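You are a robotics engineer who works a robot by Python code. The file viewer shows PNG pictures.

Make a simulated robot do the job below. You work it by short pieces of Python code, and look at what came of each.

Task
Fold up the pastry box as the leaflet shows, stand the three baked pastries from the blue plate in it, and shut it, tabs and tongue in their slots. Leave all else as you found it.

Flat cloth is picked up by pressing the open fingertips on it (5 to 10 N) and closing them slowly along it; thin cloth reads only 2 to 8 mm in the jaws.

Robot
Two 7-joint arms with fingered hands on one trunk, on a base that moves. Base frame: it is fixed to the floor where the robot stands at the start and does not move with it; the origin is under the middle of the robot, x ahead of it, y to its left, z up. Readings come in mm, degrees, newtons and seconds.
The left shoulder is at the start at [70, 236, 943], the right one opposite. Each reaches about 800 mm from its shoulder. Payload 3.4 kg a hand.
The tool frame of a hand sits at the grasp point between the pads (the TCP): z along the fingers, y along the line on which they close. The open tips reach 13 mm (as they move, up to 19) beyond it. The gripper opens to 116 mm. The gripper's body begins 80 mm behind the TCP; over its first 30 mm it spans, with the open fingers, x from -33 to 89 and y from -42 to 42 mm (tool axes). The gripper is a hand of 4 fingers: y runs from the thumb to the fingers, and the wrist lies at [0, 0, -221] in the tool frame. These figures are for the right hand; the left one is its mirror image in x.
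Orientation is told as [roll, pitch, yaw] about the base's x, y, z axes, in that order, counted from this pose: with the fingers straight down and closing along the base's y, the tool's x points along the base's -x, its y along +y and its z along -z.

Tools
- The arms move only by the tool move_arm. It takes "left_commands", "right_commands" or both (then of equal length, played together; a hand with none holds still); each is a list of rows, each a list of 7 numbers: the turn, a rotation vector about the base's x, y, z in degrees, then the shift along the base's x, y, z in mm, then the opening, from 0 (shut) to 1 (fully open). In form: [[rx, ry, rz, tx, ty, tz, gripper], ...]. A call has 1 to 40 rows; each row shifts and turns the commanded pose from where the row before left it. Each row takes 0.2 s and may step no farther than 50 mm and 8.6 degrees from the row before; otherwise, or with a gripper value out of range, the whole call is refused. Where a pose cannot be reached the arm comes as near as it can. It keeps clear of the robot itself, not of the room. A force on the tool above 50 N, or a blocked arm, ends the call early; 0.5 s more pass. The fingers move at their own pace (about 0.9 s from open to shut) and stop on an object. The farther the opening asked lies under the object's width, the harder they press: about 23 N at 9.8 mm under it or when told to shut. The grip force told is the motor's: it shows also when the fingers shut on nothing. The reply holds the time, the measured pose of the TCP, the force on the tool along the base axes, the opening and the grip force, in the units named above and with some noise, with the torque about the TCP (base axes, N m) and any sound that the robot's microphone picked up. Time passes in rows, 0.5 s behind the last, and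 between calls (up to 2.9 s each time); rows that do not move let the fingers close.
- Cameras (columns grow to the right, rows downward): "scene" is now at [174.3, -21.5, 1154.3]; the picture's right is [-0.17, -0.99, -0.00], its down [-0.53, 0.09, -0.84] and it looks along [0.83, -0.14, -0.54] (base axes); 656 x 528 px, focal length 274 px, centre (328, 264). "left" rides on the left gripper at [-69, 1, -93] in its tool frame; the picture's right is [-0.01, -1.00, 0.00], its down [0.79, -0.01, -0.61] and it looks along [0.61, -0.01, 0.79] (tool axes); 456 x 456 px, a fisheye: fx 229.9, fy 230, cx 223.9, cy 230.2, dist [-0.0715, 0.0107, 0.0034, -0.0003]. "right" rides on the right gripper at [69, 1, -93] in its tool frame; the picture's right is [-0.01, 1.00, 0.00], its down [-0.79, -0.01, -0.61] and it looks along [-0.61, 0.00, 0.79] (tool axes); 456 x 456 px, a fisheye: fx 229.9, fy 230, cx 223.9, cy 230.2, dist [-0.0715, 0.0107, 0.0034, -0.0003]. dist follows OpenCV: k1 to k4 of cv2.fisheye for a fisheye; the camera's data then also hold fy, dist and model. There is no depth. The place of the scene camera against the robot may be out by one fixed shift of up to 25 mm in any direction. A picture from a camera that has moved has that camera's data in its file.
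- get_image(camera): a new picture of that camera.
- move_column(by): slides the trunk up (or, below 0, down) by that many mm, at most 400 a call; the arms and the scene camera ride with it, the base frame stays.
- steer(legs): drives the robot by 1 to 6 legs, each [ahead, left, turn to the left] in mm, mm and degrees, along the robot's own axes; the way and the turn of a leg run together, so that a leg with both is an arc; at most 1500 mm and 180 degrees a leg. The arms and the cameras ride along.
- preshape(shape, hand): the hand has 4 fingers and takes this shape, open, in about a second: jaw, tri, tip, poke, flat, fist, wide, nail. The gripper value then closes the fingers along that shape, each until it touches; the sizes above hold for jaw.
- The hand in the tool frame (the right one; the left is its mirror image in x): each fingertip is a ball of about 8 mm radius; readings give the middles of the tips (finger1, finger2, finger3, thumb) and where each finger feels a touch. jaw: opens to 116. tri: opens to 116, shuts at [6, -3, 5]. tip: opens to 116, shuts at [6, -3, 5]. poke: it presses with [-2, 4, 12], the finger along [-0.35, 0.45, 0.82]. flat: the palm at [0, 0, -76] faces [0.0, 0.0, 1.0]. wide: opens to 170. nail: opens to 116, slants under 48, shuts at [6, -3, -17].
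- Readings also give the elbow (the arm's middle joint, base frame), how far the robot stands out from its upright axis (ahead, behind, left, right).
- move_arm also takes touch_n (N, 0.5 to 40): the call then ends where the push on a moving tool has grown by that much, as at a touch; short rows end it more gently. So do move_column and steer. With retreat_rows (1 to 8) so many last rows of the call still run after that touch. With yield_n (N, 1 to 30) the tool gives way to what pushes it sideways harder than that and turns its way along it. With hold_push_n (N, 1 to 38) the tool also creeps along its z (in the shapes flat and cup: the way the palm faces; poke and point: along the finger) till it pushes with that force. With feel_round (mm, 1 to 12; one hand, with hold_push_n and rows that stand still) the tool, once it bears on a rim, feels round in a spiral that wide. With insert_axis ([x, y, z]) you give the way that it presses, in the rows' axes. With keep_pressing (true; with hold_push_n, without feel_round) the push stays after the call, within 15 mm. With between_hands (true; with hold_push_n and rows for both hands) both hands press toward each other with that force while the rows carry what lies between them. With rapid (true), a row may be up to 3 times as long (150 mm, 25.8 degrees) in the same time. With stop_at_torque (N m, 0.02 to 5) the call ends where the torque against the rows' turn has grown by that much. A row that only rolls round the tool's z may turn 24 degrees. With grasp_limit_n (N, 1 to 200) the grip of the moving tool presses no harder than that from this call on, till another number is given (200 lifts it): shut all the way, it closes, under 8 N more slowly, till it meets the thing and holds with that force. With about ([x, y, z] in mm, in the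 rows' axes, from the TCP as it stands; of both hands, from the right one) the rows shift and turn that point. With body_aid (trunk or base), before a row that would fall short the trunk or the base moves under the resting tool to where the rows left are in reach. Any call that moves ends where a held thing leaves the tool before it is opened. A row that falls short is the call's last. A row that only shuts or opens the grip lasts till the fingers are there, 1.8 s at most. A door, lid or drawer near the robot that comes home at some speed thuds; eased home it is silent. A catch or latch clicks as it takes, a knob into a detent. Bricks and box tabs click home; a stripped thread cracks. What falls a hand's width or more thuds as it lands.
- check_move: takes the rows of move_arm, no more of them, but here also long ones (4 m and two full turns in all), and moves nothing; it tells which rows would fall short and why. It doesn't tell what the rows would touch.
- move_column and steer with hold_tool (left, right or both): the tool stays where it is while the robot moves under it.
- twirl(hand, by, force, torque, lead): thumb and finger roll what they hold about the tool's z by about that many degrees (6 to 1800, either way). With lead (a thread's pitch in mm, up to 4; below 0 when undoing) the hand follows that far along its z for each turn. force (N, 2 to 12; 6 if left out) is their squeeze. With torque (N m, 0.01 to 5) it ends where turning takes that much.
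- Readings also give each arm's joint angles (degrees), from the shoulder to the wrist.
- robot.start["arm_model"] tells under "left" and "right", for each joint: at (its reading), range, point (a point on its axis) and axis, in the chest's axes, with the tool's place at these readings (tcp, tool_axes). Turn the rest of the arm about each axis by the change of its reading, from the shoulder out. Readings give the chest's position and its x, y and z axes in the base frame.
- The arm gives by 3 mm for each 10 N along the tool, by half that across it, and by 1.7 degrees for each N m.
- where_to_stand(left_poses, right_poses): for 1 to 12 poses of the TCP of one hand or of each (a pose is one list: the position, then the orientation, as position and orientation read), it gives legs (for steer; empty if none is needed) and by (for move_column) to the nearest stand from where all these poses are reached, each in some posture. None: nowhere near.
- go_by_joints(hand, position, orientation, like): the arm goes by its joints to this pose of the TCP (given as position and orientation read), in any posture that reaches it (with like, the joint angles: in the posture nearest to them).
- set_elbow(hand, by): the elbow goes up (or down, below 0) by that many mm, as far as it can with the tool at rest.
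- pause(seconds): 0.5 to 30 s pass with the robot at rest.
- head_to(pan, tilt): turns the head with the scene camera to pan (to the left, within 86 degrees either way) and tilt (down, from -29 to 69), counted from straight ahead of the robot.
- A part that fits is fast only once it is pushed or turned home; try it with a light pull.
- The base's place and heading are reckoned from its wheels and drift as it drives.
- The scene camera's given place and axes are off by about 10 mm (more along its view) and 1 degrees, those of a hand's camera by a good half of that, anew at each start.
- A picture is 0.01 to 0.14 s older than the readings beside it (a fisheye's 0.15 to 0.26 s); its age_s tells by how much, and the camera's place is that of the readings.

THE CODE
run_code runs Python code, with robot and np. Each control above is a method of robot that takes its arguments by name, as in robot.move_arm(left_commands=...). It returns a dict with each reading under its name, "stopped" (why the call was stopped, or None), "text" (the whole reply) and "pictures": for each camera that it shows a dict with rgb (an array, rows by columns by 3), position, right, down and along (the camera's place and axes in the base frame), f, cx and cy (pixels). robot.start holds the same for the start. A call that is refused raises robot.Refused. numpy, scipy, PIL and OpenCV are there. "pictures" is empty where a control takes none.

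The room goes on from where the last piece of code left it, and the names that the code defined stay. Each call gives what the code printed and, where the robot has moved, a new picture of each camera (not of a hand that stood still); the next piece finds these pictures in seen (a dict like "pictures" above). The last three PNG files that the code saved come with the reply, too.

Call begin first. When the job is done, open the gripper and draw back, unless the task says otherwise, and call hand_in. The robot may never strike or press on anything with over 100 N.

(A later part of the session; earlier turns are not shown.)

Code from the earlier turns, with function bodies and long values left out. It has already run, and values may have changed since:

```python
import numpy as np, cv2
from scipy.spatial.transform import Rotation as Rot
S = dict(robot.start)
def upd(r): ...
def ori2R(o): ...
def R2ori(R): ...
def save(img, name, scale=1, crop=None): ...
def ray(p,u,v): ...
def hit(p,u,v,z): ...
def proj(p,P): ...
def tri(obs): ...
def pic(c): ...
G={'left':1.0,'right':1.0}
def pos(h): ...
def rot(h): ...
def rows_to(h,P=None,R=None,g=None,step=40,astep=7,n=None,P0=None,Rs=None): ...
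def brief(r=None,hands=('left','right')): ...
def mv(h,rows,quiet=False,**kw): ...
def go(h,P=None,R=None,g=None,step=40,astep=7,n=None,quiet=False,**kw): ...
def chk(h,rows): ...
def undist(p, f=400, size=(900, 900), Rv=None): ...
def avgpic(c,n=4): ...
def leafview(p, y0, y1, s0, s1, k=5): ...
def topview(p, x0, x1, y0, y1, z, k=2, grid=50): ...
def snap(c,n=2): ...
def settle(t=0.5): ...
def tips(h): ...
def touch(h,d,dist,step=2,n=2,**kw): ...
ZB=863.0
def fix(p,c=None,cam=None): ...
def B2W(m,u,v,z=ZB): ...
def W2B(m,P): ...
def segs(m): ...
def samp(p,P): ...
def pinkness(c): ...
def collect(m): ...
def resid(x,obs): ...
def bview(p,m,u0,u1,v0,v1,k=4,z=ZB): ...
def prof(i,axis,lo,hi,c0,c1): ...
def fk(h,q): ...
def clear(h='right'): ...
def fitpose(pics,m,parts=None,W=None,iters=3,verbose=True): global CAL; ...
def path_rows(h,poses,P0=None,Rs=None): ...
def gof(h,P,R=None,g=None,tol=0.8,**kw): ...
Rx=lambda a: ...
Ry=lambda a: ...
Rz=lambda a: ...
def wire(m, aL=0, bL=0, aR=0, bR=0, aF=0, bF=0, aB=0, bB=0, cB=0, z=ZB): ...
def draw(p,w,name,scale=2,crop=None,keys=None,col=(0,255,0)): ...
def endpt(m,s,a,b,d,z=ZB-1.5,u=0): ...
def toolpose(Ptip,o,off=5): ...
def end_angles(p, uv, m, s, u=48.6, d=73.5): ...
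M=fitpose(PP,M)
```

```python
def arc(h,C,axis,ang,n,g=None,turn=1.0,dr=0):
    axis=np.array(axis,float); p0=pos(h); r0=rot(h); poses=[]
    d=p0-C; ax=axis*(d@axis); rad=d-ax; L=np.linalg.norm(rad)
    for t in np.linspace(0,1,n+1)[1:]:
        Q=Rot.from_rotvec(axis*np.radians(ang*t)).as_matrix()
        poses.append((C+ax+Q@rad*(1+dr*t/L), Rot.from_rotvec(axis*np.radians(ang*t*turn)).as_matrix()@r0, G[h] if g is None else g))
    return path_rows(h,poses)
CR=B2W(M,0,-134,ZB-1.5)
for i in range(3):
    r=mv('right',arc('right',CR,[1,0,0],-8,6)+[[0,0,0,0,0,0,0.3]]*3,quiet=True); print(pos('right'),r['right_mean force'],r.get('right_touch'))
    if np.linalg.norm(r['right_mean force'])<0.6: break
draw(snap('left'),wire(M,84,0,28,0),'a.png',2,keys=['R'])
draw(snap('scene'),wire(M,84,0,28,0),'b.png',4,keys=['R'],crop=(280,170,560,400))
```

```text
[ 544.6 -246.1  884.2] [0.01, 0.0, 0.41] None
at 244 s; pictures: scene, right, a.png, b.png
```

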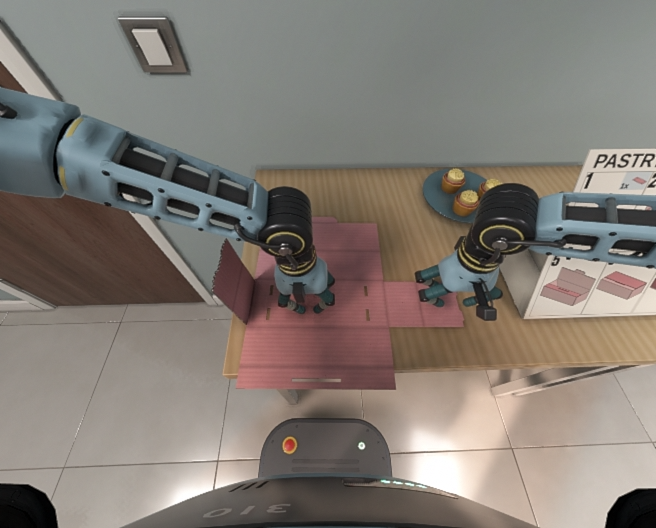

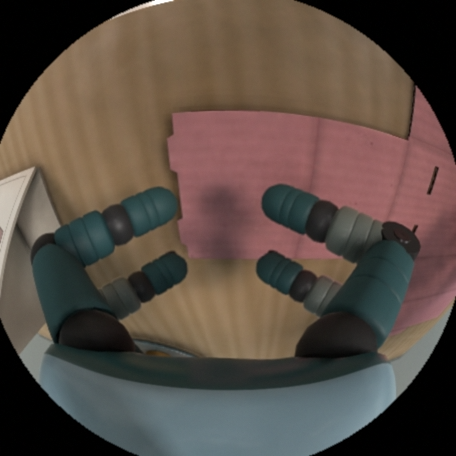

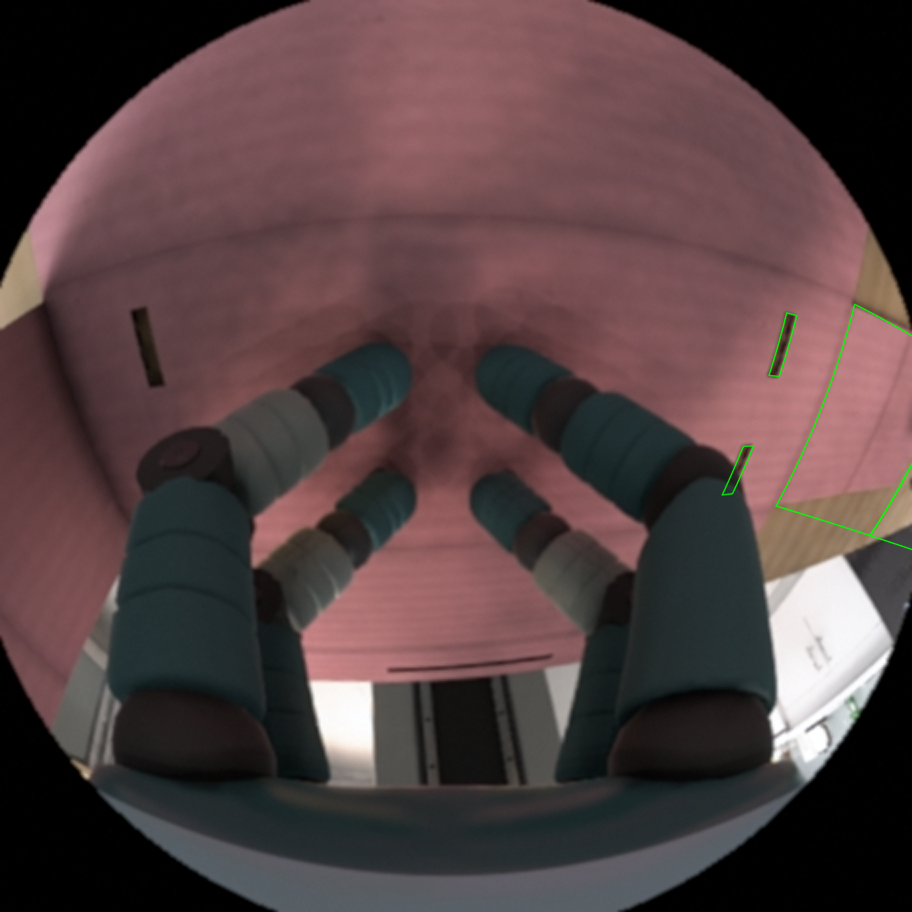

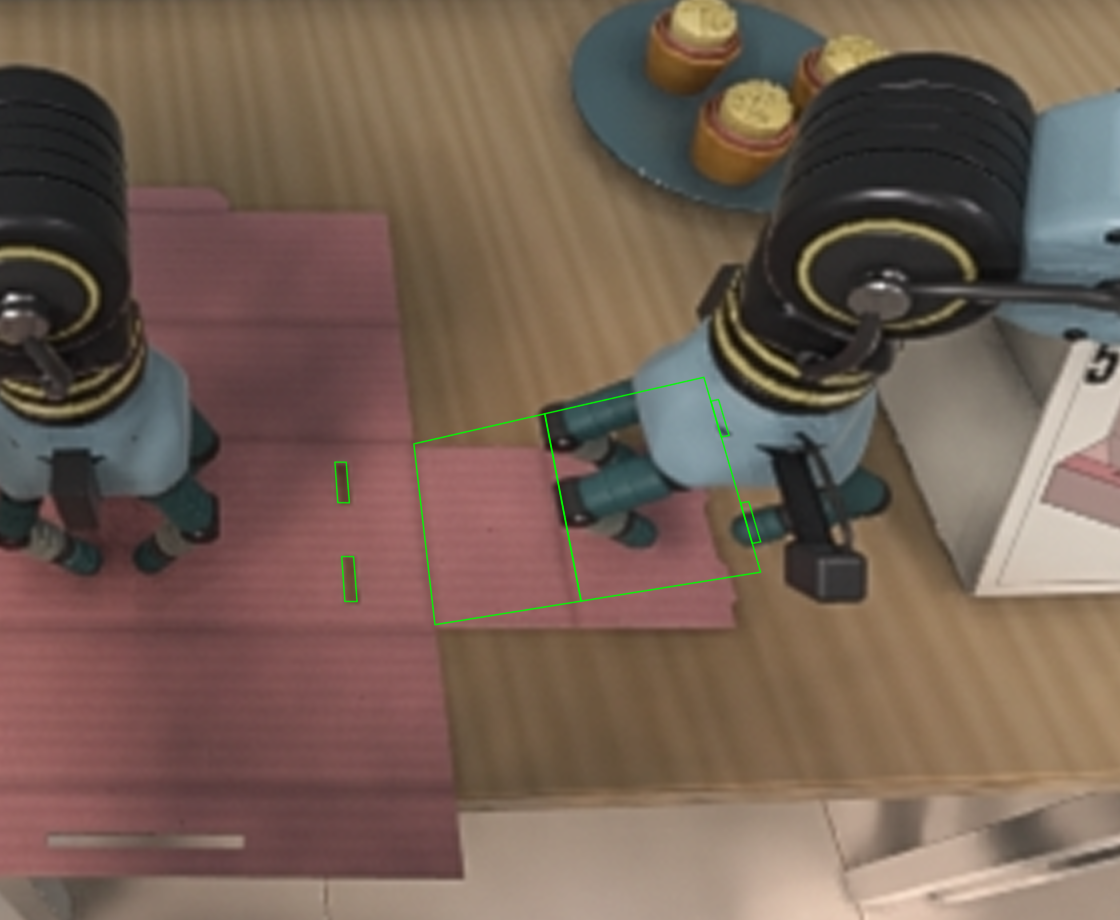

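```python
mv('right',[[0,0,0,0,0,15,0.3]]*3,quiet=True)
go('right',[520,-260,990],[0,0,0],step=25)
r=upd(robot.preshape(shape='jaw',hand='right')); G['right']=1
mv('left',[[0,0,0,0,0,6,G['left']]]+[[0,0,0,0,0,30,G['left']]]*5,quiet=True)
go('left',[545,146,1040],[-5.5,0,0],g=0.4,step=25)
r=upd(robot.steer(legs=[[-100,0,0]],hold_tool='both')); brief(r); print(S['robot x, y, heading']); clear()
r=upd(robot.head_to(pan=0,tilt=52)); settle()
PP=[snap('right'),snap('left'),snap('scene')]
for p in PP: fitpose([p],M)
M=fitpose(PP,M)
draw(PP[1],wire(M,84,0),'a.png',2)
```

```text
R p [ 519.9 -260.5  992. ] o [ 0.1 -0.1  0. ] F [0.4 0.  0.3] w 33.9 gf 0.1
  | left_still pressing with: 8
  | left_touch: [[-18.8, 16.3, 14.5], [18.1, 17.3, 14.5], -, -]
L p [ 542.5  146.6 1037.1] o [-5.9 -0.3  0. ] F [ 0.4  0.6 -0.3] w 46.5 gf 0.2
L p [ 538.8  147.  1038.2] o [-5.7 -0.1  0.2] F [-0.3  0.1 -0.3] w 46.5 gf 0.2
R p [ 516.4 -259.3  989.9] o [0.  0.  0.1] F [ 0.1 -0.9  0.1] w 115.9 gf 0.0
[61.5, -13.1, -0.0]
right axis dist to leaflet (upper, fore, hand) [377. 206. 141.] elbow [290.2, -465.3, 1241.5] q [110.6, 57.2, -110.8, 108.3, -80.7, 83.5, 138.2]
pose [542.7   1.2  -0.4] n 56 med 0.12
pose [542.1   3.   -0.4] n 49 med 0.12
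pose [544.7   2.   -0.4] n 77 med 0.12
pose [542.8   2.3  -0.4] n 180 med 0.29
at 255 s; pictures: scene, right, left, a.png
```

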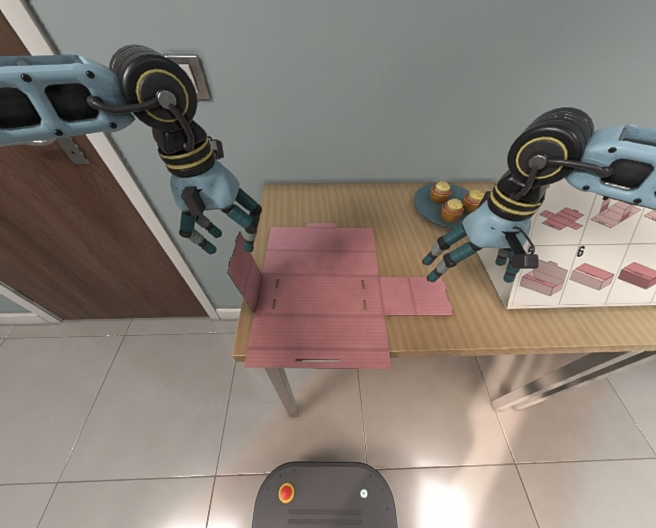

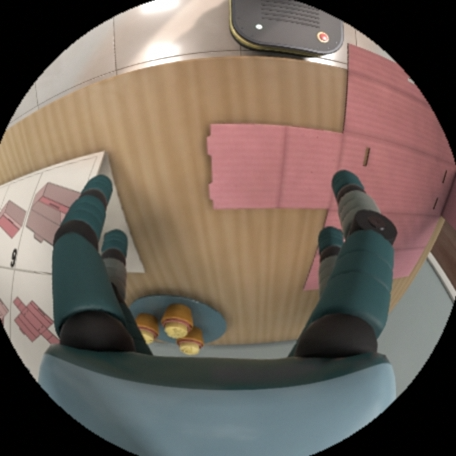

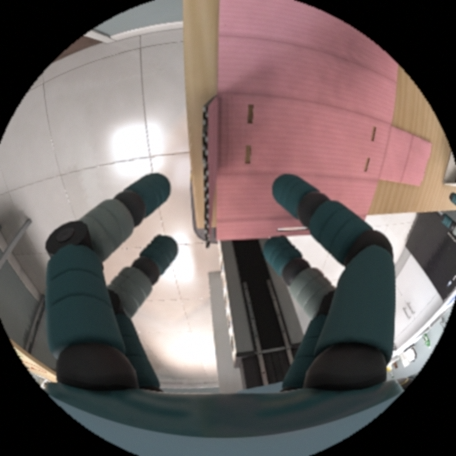

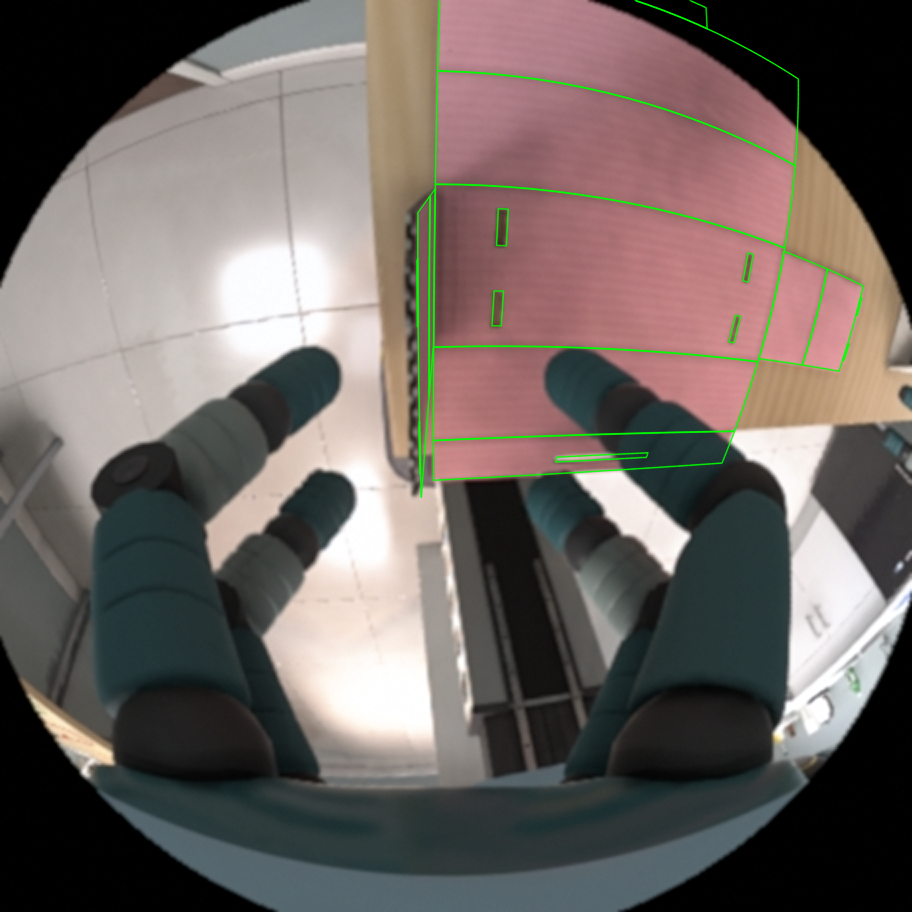

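```python
P,R=toolpose(endpt(M,1,84,0,42),Rz(M[2])@ori2R([-6,0,0])); gof('left',P,R,step=12)
mv('left',[[0,0,0,0,0,0,g] for g in (0.25,0.12,0.06)],quiet=True)
r=mv('left',[[0,0,0,0,0,0,0]]*3,grasp_limit_n=14)
C=pos('left')
r=mv('left',[[0,0,-1.25,0,0,0,0]]*20)
mv('left',[[0,0,0,0,0,0,g] for g in (0.15,0.3,0.4)]+[[0,0,0,0,0,20,0.4]]*3,quiet=True); settle()
def moved(m,C,ang,d=(0,0)):
    m=m.copy(); m[:2]=C[:2]+Rz(ang)[:2,:2]@(m[:2]-C[:2])+d; m[2]+=ang; return m
M=moved(M,C,-24.5)
PP=[snap('right'),snap('left'),snap('scene')]
M=fitpose(PP,M)
for p in PP: fitpose([p],M)
draw(PP[2],wire(M,84,0),'b.png',4,crop=(170,170,520,440))
```

```text
L p [545.4 148.3 973.8] o [-6.1  0.  -0.4] F [ 0.4 -0.4 -0.3] w 46.5 gf 0.0
L p [545.5 148.3 973.8] o [-6.1  0.  -0.3] F [-0.1  0.1  0.5] w 9.7 gf 14.2
  | left_mean force: [0.24, 0.15, 0.11]
  | left_touch: [[-19.1, 0.7, 1.4], [18.7, 1.0, 2.0], [18.4, -2.5, 2.0], [-19.5, -1.6, 2.2]]
  | right_mean force: [-0.1, -0.1, -0.2]
L p [545.8 148.1 973.6] o [ -5.9   0.  -25.3] F [ 1.3  0.  -0.6] w 9.7 gf 13.9
  | left_touch: [[-18.0, 1.3, 2.0], [18.9, 1.3, 2.0], [18.9, -2.4, 2.1], [-18.8, -1.8, 1.7]]
pose [479.8  15.9 -26. ] n 131 med 0.23
pose [479.3  15.7 -26.1] n 44 med 0.1
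pose [479.6  16.  -26. ] n 32 med 0.18
pose [481.1  16.1 -26.1] n 55 med 0.15
at 270 s; pictures: scene, left, b.png
```

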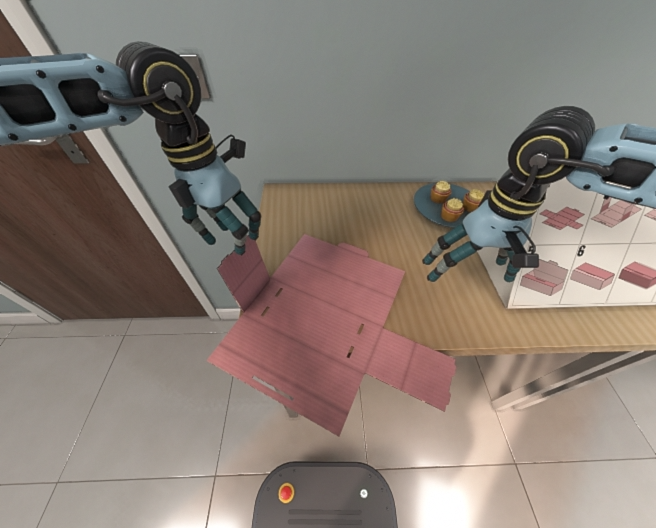

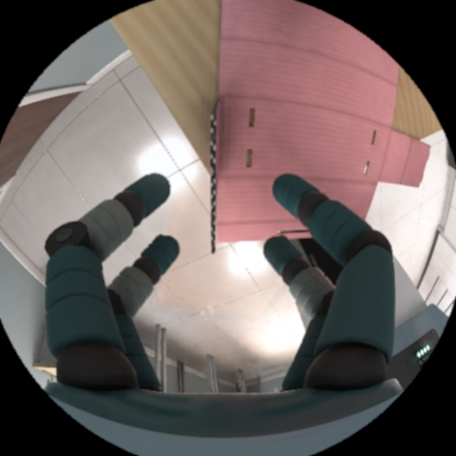

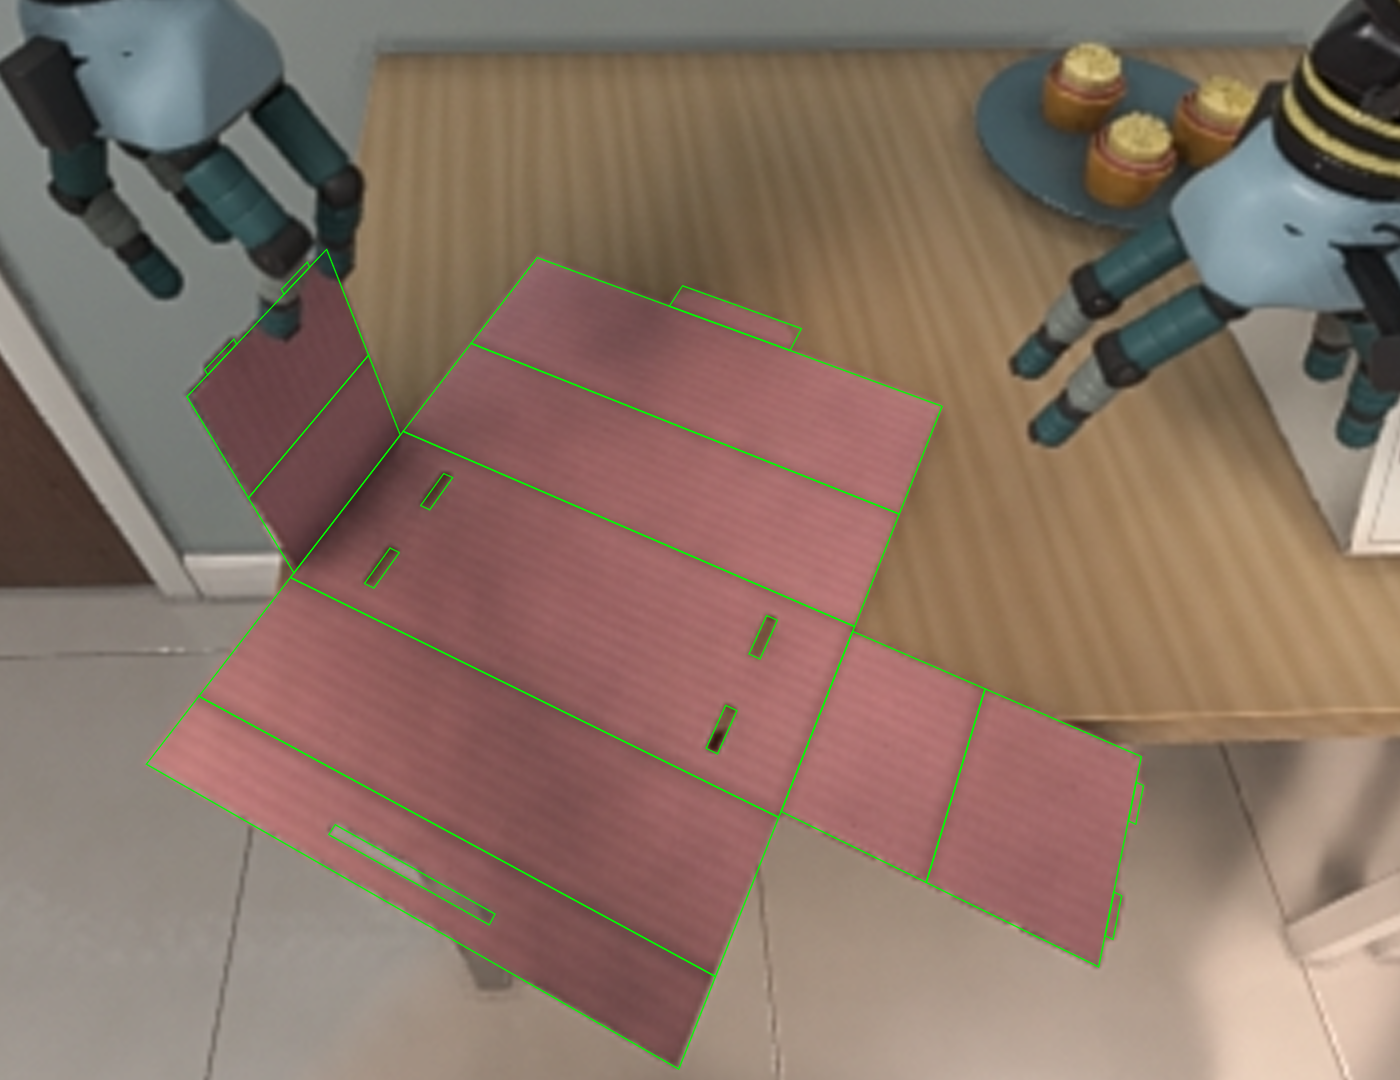

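```python
def RB(o): return Rz(M[2])@ori2R(o)
Pl=B2W(M,8,22,ZB+30)
go('left',[Pl[0]+10,Pl[1]+20,1045],RB([-10,0,0]),g=0.12,step=25,quiet=True)
go('left',Pl+[0,0,40],RB([-18,0,0]),step=20,quiet=True)
gof('left',Pl,RB([-18,0,0]),step=15)
r=touch('left',[0,0,-1],20,step=1.0,n=2.5)
r=mv('left',[[0,0,0,0,0,0,G['left']]]*5,hold_push_n=10,keep_pressing=True); print(tips('left'))
Rr=RB([65,0,0])
P1,_=toolpose(endpt(M,-1,0,0,115,u=-5),Rr); P2,_=toolpose(endpt(M,-1,0,0,45,u=-5),Rr); print(P1,P2)
poses=[([400,-300,980],RB([30,0,0]),0.25),(P1+[0,0,30],Rr,0.25),(P1,Rr,0.25),(P2,Rr,0.25)]
rows=path_rows('right',poses)
rows2=path_rows('right',[(*toolpose(endpt(M,-1,a,0,42,u=-5),RB([65-a*0.6,0,0])),0.09) for a in np.arange(10,131,10)],P0=P2,Rs=Rr)
print(len(rows),len(rows2)); r=chk('right',rows+rows2)
```

```text
L p [495.4  32.  890. ] o [-17.8   0.1 -26.2] F [ 0.2 -0.2 -0.8] w 14.2 gf 0.1
L p [495.   34.2 881.1] o [-17.8   0.1 -26.2] F [-1.   1.   3.2] w 13.1 gf 0.1
  STOPPED: stopped in row 14 (left hand): the force on the tool changed by as much as was asked; the commanded pose now lies on the row's line, as far along as the tool got
  | left_touch: [[-18.5, 16.1, 13.7], [18.6, 15.7, 13.8], -, -]
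  | stopped in row 14 (left hand): the force on the tool changed by as much as was asked; the commanded pose now lies on the row's line, as far along as the tool got
L p [496.7  32.7 880.6] o [-17.6   0.1 -26. ] F [1.4 2.7 9.1] w 14.0 gf 0.1
  | left_mean force: [1.25, 2.08, 6.57]
  | left_still pressing with: 10
  | left_touch: [[-17.9, 16.6, 12.3], [19.6, 15.1, 12.9], -, -]
  | right_mean force: [0.19, 0.02, -0.18]
[[519.4  35.4 872.3]
 [484.6  52.7 872.1]
 [473.2  26.9 881.1]
 [507.   10.  880.2]]
[ 334.7 -270.   863.6] [ 365.4 -207.1  863.6]
13 13
right hand would fall short: row 16, 17, 18, 19, 20, 21, 22 (row 16: joint 4 at its end (1 is at the shoulder); short by 4.0 mm and 1.0 degrees; another posture of the arm reaches the last pose; with body_aid the robot looks for a place from which the rows are in reach)
right fingertips at the last pose, as now bent (base frame): [[458.0, 26.0, 929.0], [492.0, 9.0, 929.0], [435.0, -106.0, 959.0], [402.0, -90.0, 959.0]]
at 280 s; pictures: scene, left
```

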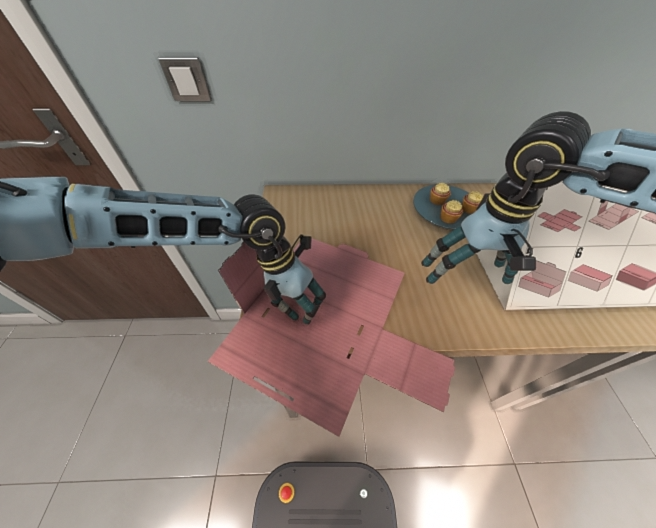

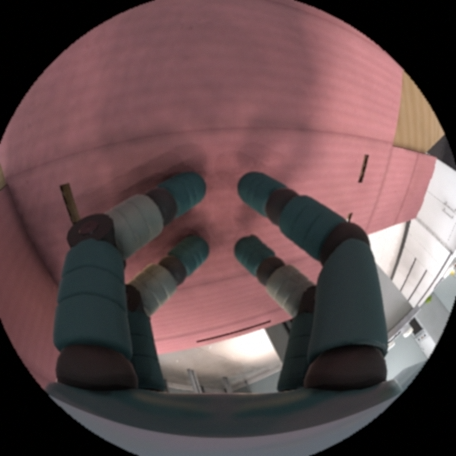

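```python
mv('left',[[0,0,0,0,0,6,G['left']]]*3,quiet=True)
r=upd(robot.steer(legs=[[-70,0,0]],hold_tool='both')); brief(r); print(S['robot x, y, heading']); clear()
r=upd(robot.head_to(pan=-3,tilt=50)); settle()
PP=[snap('right'),snap('left'),snap('scene')]
M=fitpose(PP,M)
for p in PP: fitpose([p],M)
Rr=RB([65,0,0])
P1,_=toolpose(endpt(M,-1,0,0,115,u=-5),Rr); P2,_=toolpose(endpt(M,-1,0,0,45,u=-5),Rr); print(P1,P2)
poses=[([400,-300,980],RB([30,0,0]),0.25),(P1+[0,0,30],Rr,0.25),(P1,Rr,0.25),(P2,Rr,0.25)]
rows=path_rows('right',poses)
rows2=path_rows('right',[(*toolpose(endpt(M,-1,a,0,42,u=-5),RB([65-a*0.6,0,0])),0.09) for a in np.arange(10,131,10)],P0=P2,Rs=Rr)
print(len(rows),len(rows2)); r=chk('right',rows+rows2)
```

```text
L p [491.8  32.4 894.6] o [-17.8   0.  -26. ] F [ 0.1 -0.2 -0.2] w 13.2 gf 0.1
R p [ 513.8 -260.6  991.2] o [0.1 0.1 0.1] F [ 0.   0.6 -0.5] w 115.9 gf 0.1
[-11.1, -12.8, -0.4]
right axis dist to leaflet (upper, fore, hand) [404. 207. 142.] elbow [259.4, -428.3, 1245.1] q [105.9, 46.2, -109.0, 88.3, -78.9, 83.0, 129.2]
pose [475.6  16.1 -25.2] n 104 med 0.51
pose [477.3  18.2 -25.9] n 43 med 0.29
pose [474.5  15.7 -25. ] n 19 med 0.45
pose [480.   15.7 -26.2] n 40 med 0.11
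[ 334.3 -271.7  863.6] [ 364.2 -208.4  863.6]
13 13
right hand would fall short: row 22, 23, 24, 25, 26 (row 22: joint 6, 7 at its end (1 is at the shoulder); short by 10.0 mm and 3.0 degrees; another posture of the arm reaches the last pose; with body_aid the robot looks for a place from which the rows are in reach)
right fingertips at the last pose, as now bent (base frame): [[454.0, 27.0, 930.0], [488.0, 11.0, 930.0], [433.0, -105.0, 960.0], [400.0, -90.0, 960.0]]
at 285 s; pictures: scene, left
```

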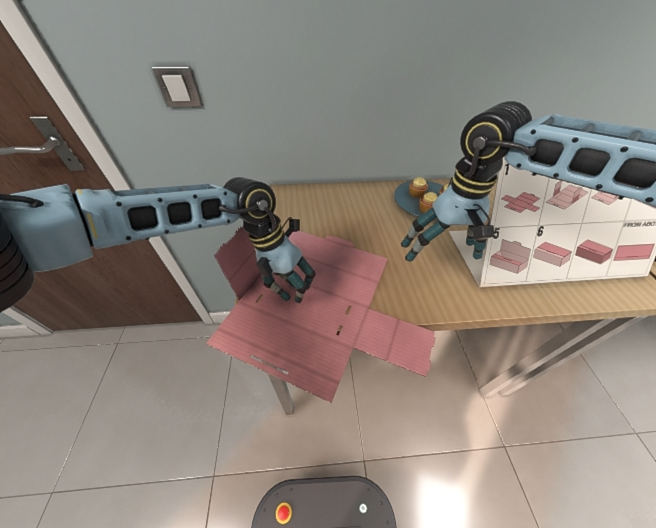

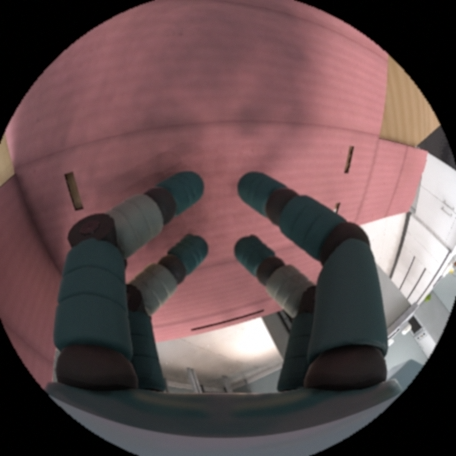

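```python
F180=Rz(180)
def RB2(o): return RB(o)@F180
go('right',[450,-230,1000],[0,0,80],g=0.6,step=25,quiet=True)
go('right',[420,-200,980],RB2([10,-15,0]),step=25); settle(); clear()
PP=[snap('right'),snap('left')]
M[:3]=[476.5,17,-25.6]
for p in PP: fitpose([p],M)
M=fitpose(PP,M)
Rr=RB2([65,0,0])
P1,_=toolpose(endpt(M,-1,0,0,115,u=-5),Rr); P2,_=toolpose(endpt(M,-1,0,0,45,u=-5),Rr); print(P1,P2)
poses=[(P1+[0,0,40],Rr,0.25),(P1,Rr,0.25),(P2,Rr,0.25)]
rows=path_rows('right',poses)
rows2=path_rows('right',[(*toolpose(endpt(M,-1,a,0,42,u=-5),RB2([65-a*0.6,0,0])),0.09) for a in np.arange(10,131,10)],P0=P2,Rs=Rr)
print(len(rows),len(rows2)); r=chk('right',rows+rows2)
draw(PP[0],wire(M,84,0),'a.png',2)
```

```text
R p [ 419.9 -199.9  980.9] o [-10.   15.  154.7] F [ 0.4 -0.1  1.4] w 69.7 gf 0.0
right axis dist to leaflet (upper, fore, hand) [448. 345. 235.] elbow [207.7, -474.5, 1231.7] q [108.4, 61.1, -109.7, 130.4, -101.6, 72.6, 4.8]
pose [476.8  17.3 -26. ] n 52 med 0.14
pose [473.8  15.6 -24.8] n 19 med 0.61
pose [475.1  15.9 -25.4] n 72 med 0.3
[ 333.  -271.5  863.6] [ 363.  -208.3  863.6]
11 13
every row is in reach
right fingertips at the last pose, as now bent (base frame): [[442.0, -86.0, 955.0], [408.0, -70.0, 955.0], [443.0, 6.0, 935.0], [477.0, -10.0, 935.0]]
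at 292 s; pictures: scene, right, a.png
```

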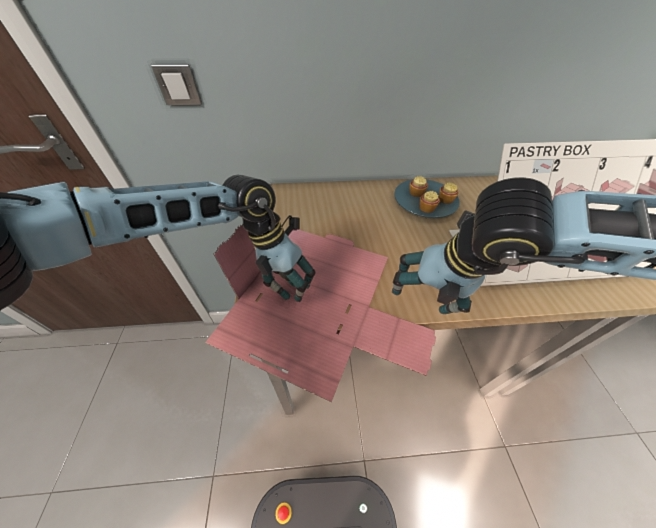

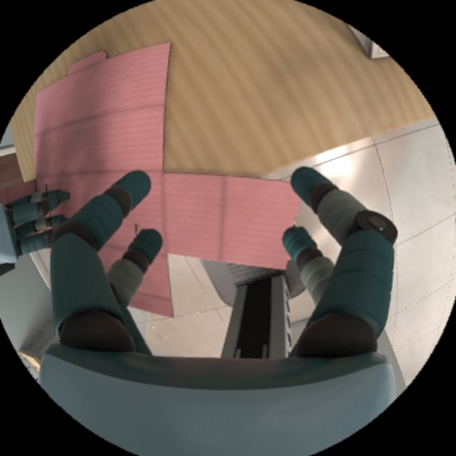

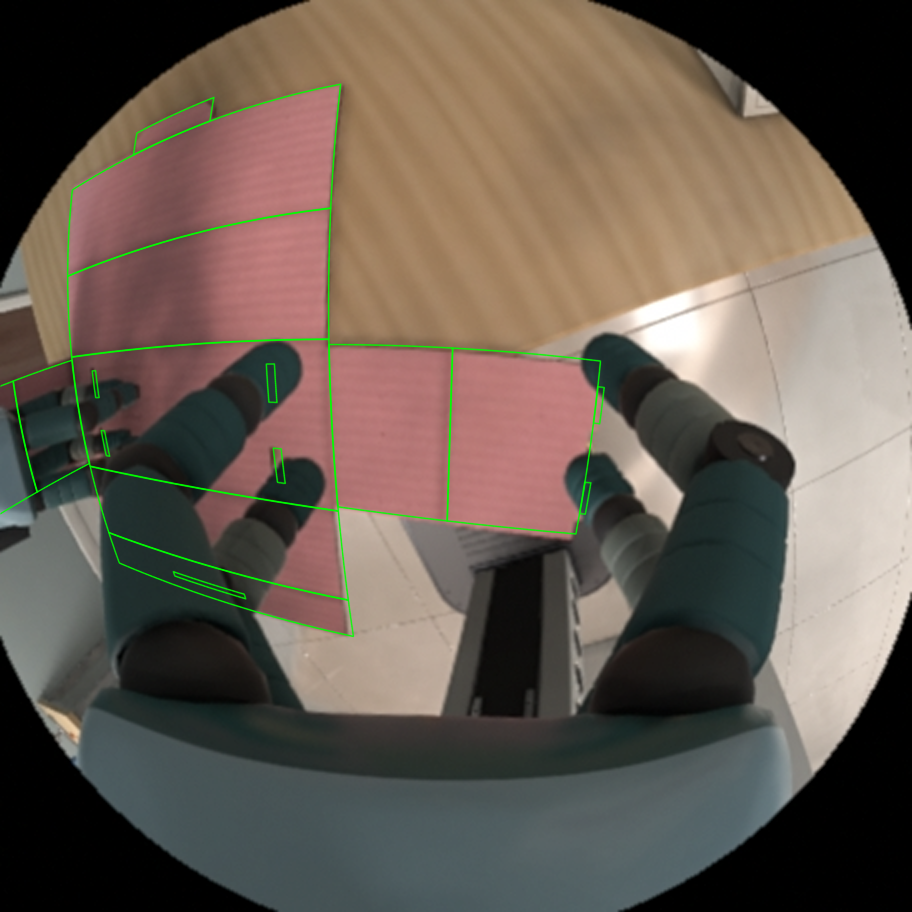

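```python
M[:3]=[476.8,17.0,-26.0]
Pl=B2W(M,8,44,ZB+30); gof('left',Pl,RB([-15,0,0]),step=15)
r=touch('left',[0,0,-1],20,step=1.0,n=2.5)
r=mv('left',[[0,0,0,0,0,0,G['left']]]*5,hold_push_n=11,keep_pressing=True)
Rr=RB2([65,0,0])
P1,_=toolpose(endpt(M,-1,0,0,115,u=-5),Rr); P2,_=toolpose(endpt(M,-1,0,0,45,u=-5),Rr)
mv('right',path_rows('right',[(P1+[0,0,70],RB2([40,0,0]),0.25),(P1+[0,0,30],Rr,0.25)]),quiet=True)
gof('right',P1-[0,0,1],Rr,step=15); gof('right',P2-[0,0,1],Rr,step=10); print(tips('right'))
draw(snap('right'),wire(M,84,0),'a.png',2,keys=['R','floor'])
```

```text
L p [504.   53.  893.6] o [-15.    0.  -26.2] F [-0.5 -0.9  0.7] w 13.2 gf 0.1
L p [503.2  52.1 879.8] o [-15.    0.  -26.2] F [ 0.4 -0.4 -0.3] w 13.2 gf 0.2
  STOPPED: stopped in row 16 (left hand): the force on the tool changed by as much as was asked; the commanded pose now lies on the row's line, as far along as the tool got
  | stopped in row 16 (left hand): the force on the tool changed by as much as was asked; the commanded pose now lies on the row's line, as far along as the tool got
L p [501.9  53.3 880.4] o [-14.6   0.2 -26. ] F [3.  1.9 9.7] w 14.2 gf 0.0
  | left_mean force: [1.65, 2.54, 8.08]
  | left_still pressing with: 11
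  | left_touch: [[-19.9, 15.8, 12.9], [16.4, 14.9, 13.3], -, -]
  | right_mean force: [-0.06, -0.14, 0.03]
R p [ 330.1 -266.8  862.4] o [-65.1  -0.1 154.5] F [ 0.5 -0.4  0.2] w 29.9 gf 0.0
  | left_still pressing with: 11
  | left_touch: [[-19.5, 16.0, 13.9], [17.6, 16.2, 13.7], -, -]
R p [ 363.1 -205.2  861.9] o [-65.   -0.2 154.1] F [0.1 0.2 0.1] w 29.9 gf 0.1
  | left_still pressing with: 11
  | left_touch: [[-19.0, 15.2, 14.0], [18.1, 15.7, 14.2], -, -]
[[ 377.1 -218.7  840.2]
 [ 344.2 -202.5  840.2]
 [ 352.1 -184.4  880.6]
 [ 384.7 -201.5  880.7]]
at 308 s; pictures: scene, right, left, a.png
```

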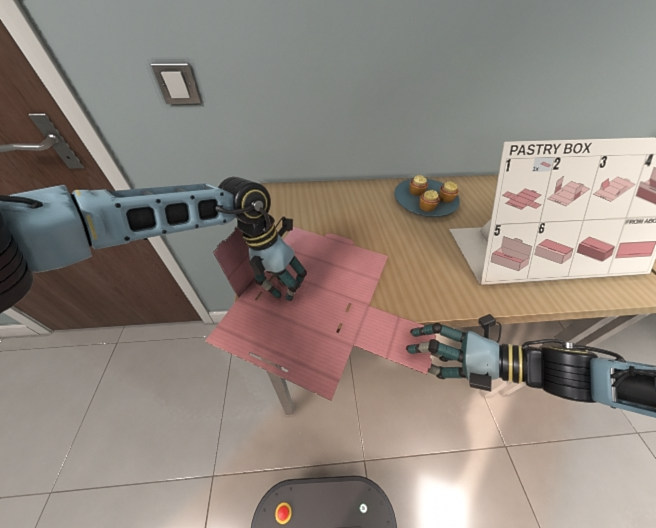

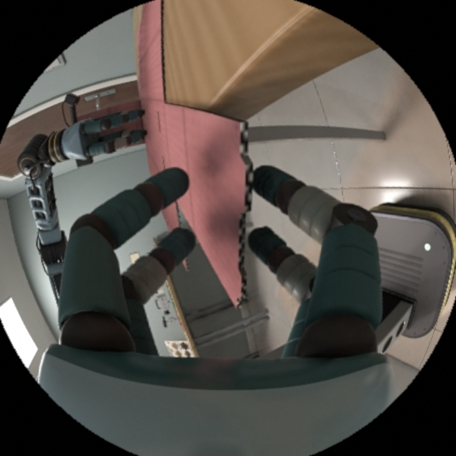

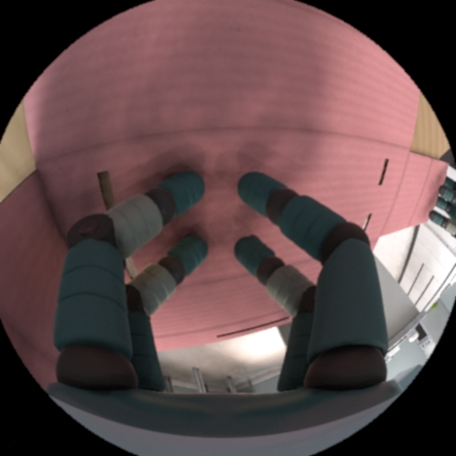

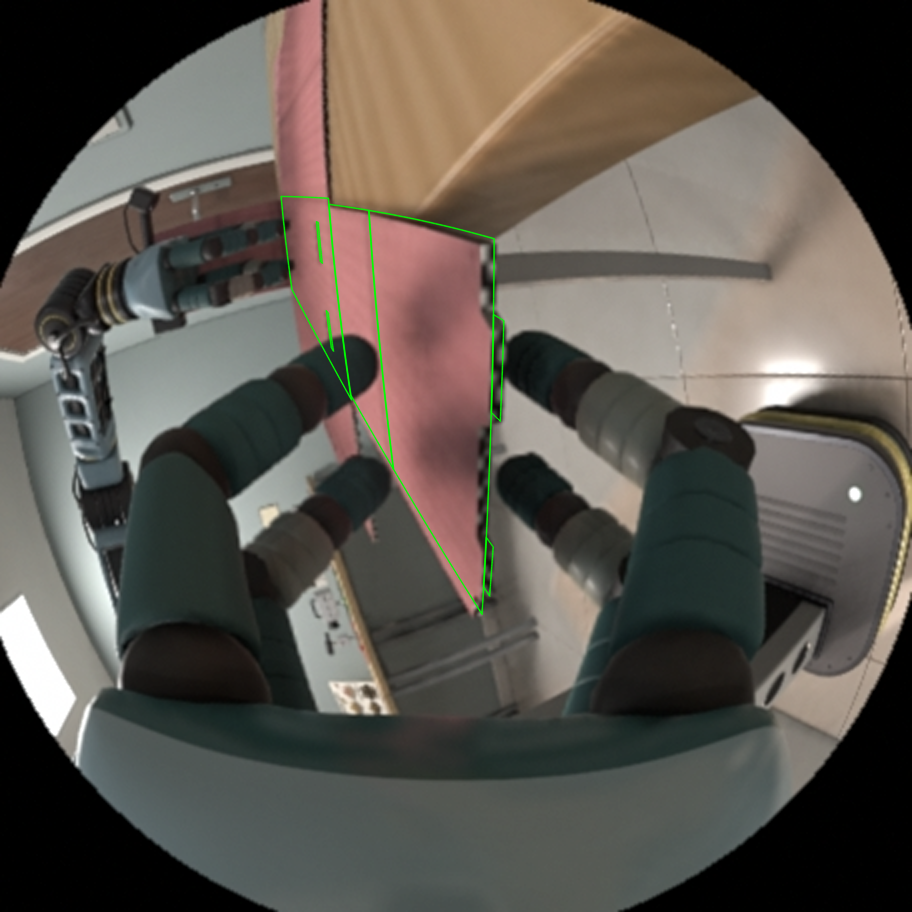

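```python
mv('right',[[0,0,0,0,0,0,0.09]]*2,quiet=True)
def rroll(a): return 65-a*0.75 if a<80 else 5-(a-80)*0.35
for a0,a1 in [(5,20),(25,50),(55,100)]:
    poses=[(*toolpose(endpt(M,-1,a,0,42,u=-3),RB2([rroll(a),0,0])),0.09) for a in np.arange(a0,a1+1,5)]
    r=mv('right',path_rows('right',poses)+[[0,0,0,0,0,0,0.09]]*4,quiet=True); print(a1,pos('right'),r.get('right_mean force'),r['stopped'],'out of reach' in r['text'])
draw(snap('right'),wire(M,84,0,98,0),'a.png',2,keys=['R','floor'])
```

```text
20 [ 369.6 -196.9  901.7] [-0.63, -0.07, -0.94] None False
50 [ 382.4 -169.4  949.7] [-0.62, -1.23, -0.14] None False
100 [423.6 -83.9 973.1] [0.04, -0.59, 0.39] None False
at 318 s; pictures: scene, right, a.png
```

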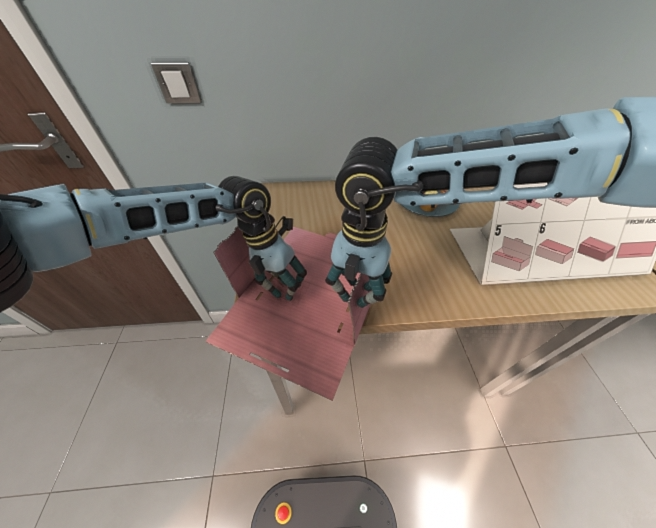

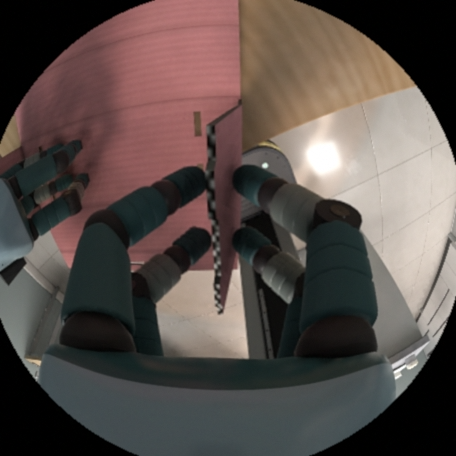

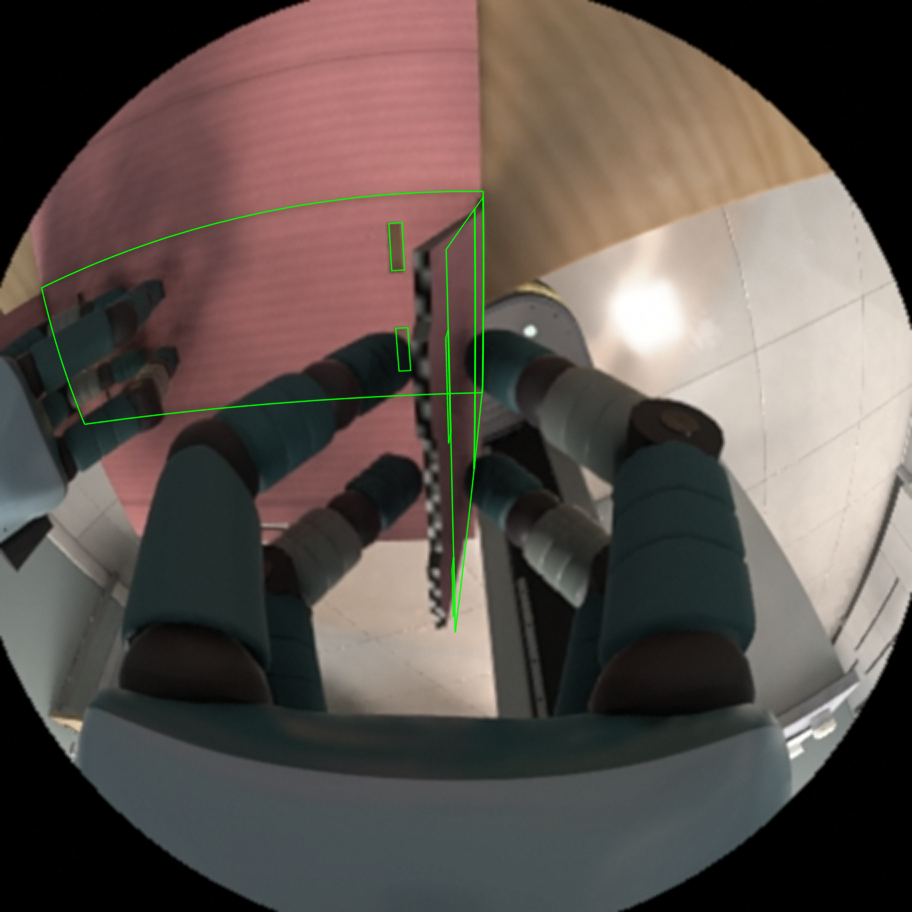

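```python
poses=[(*toolpose(endpt(M,-1,a,0,42,u=-3),RB2([rroll(a),0,0])),0.09) for a in np.arange(105,126,5)]
r=mv('right',path_rows('right',poses)+[[0,0,0,0,0,0,0.09]]*6,quiet=True); print(pos('right'),r.get('right_mean force'),r['stopped'],'out of reach' in r['text'])
poses=[(*toolpose(endpt(M,-1,a,0,42,u=-3),RB2([rroll(a),0,0])),g) for a,g in zip(np.linspace(121,87,8),np.linspace(0.09,0.4,8))]
mv('right',path_rows('right',poses)); r=settle(2)
pr=snap('right'); draw(pr,wire(M,84,0,87,0),'a.png',2,keys=['R','floor'])
```

```text
[443.9 -43.6 955.8] [0.21, -0.68, 0.62] None False
R p [ 412.3 -109.6  976.3] o [ -2.8   0.3 153.9] F [ 0.7 -0.6 -1.2] w 45.2 gf 0.0
  | left_still pressing with: 11
  | left_touch: [[-19.3, 17.0, 13.7], [19.1, 17.4, 14.3], -, -]
at 324 s; pictures: scene, right, a.png
```

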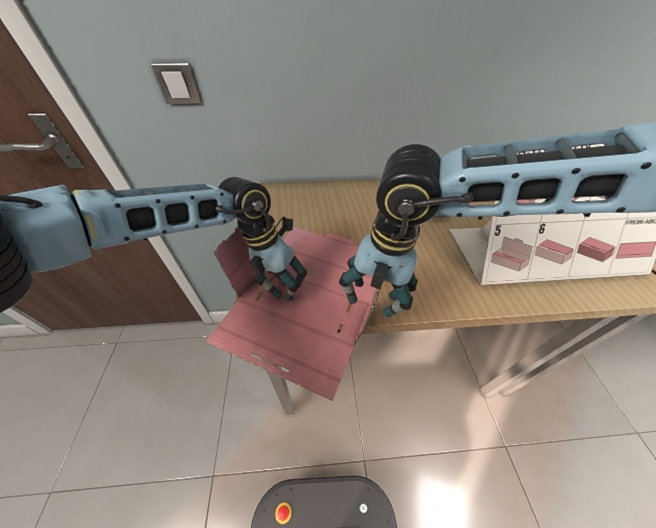

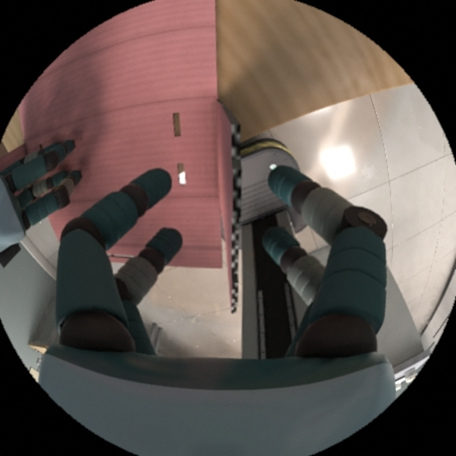

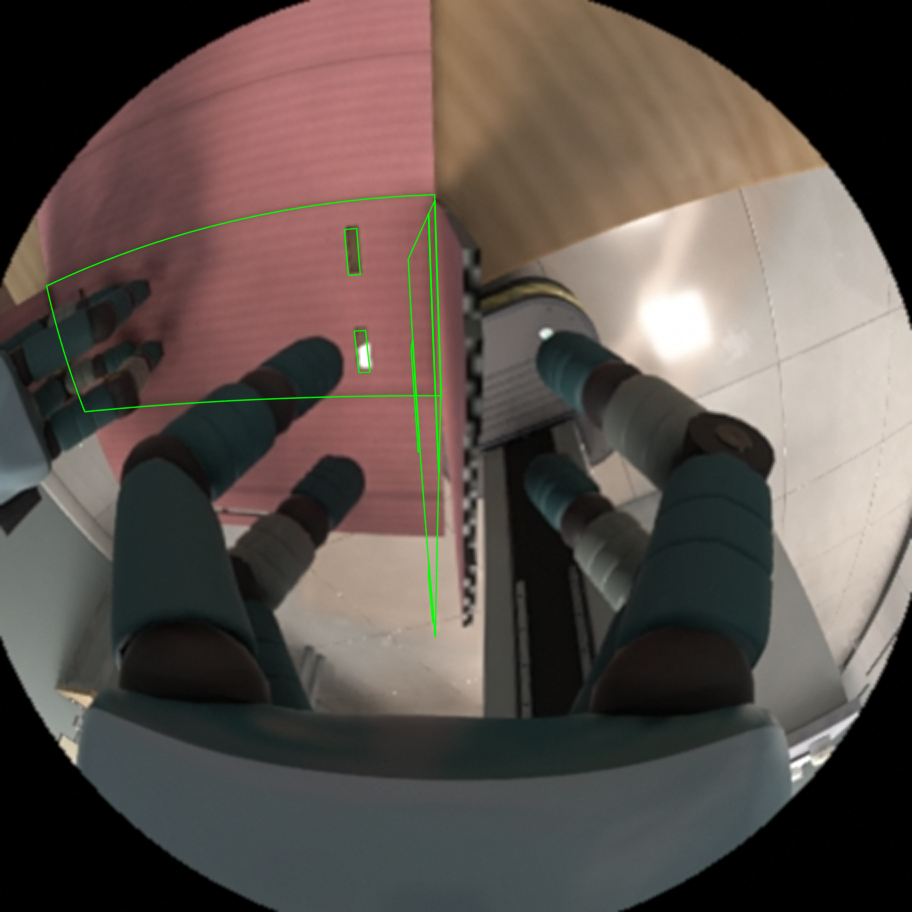

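```python
v,h=end_angles(pr,(231,124),M,-1); print(v,h,np.degrees(np.arctan2(h,v)),np.hypot(v,h))
P,R=toolpose(endpt(M,-1,83,0,42),RB2([7,0,0])); gof('right',P,R,step=12)
mv('right',[[0,0,0,0,0,0,g] for g in (0.25,0.12,0.06)],quiet=True)
r=mv('right',[[0,0,0,0,0,0,0]]*3,grasp_limit_n=14)
mv('left',[[0,0,0,0,0,6,G['left']]]+[[0,0,0,-1,-2,30,G['left']]]*5,quiet=True)
go('left',[500,170,1060],[-10,0,0],g=0.6,step=25)
C=pos('right'); Mt=M.copy(); Mt[:3]=[545,-10,0]
Pt=Rz(26)@(C-np.r_[M[:2],0])+np.r_[Mt[:2],0]; print(C,Pt)
r=go('right',Pt,Rz(26)@rot('right'),n=30); clear()
mv('right',[[0,0,0,0,0,0,g] for g in (0.15,0.3,0.4)]+[[0,0,0,0,0,20,0.4]]*3,quiet=True); settle()
M=Mt.copy()
PP=[snap('right'),snap('left'),snap('scene')]
M=fitpose(PP,M)
for p in PP: fitpose([p],M)
draw(PP[2],wire(M,84,0,83,0),'b.png',4,crop=(170,170,520,440))
```

```text
15.09746764024564 132.29023554208663 83.48935442129954 133.1489389703464
R p [ 410.9 -115.5  975.6] o [ -6.7   0.  154. ] F [ 0.2  0.4 -0.2] w 45.3 gf 0.0
  | left_still pressing with: 11
  | left_touch: [[-19.1, 16.4, 14.1], [17.9, 15.4, 14.3], -, -]
R p [ 410.4 -115.1  975.3] o [ -6.7   0.  153.9] F [-0.8 -0.4 -0.3] w 8.2 gf 13.6
  | left_mean force: [1.31, 2.12, 11.57]
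  | left_still pressing with: 11
  | left_touch: [[-19.0, 15.9, 14.1], [18.1, 16.6, 13.7], -, -]
  | right_mean force: [0.02, -0.1, 0.22]
  | right_touch: [[18.7, 0.4, 3.2], [-19.6, 0.9, 1.7], [-19.4, -1.6, 2.8], [17.6, -2.2, 2.1]]
L p [ 496.   172.1 1059.3] o [-10.   -0.2   0.2] F [ 0.9  0.2 -0.1] w 69.6 gf 0.0
  | right_touch: [[19.2, 0.9, 2.9], [-19.1, 1.0, 2.4], [-18.6, -2.4, 3.1], [18.7, -1.2, 1.7]]
[ 410.9 -114.4  975.2] [ 543.4 -157.   975.2]
R p [ 543.  -159.7  974.9] o [  -6.8   -0.1 -179.9] F [0.5 0.6 0.2] w 8.4 gf 14.3
  | right_touch: [[17.3, 0.9, 1.6], [-18.9, 0.8, 2.4], [-19.0, -2.2, 2.8], [19.7, -1.8, 1.9]]
right axis dist to leaflet (upper, fore, hand) [363. 237. 228.] elbow [298.0, -371.1, 1238.9] q [103.2, 31.2, -108.8, 77.3, -71.2, 76.5, -48.2]
pose [543.4  -9.4   1. ] n 122 med 0.42
pose [541.6 -10.2   0.9] n 31 med 0.34
pose [543.6  -7.9   1.1] n 39 med 0.39
pose [545.2  -9.5   1.1] n 54 med 0.15
at 344 s; pictures: scene, right, left, b.png
```

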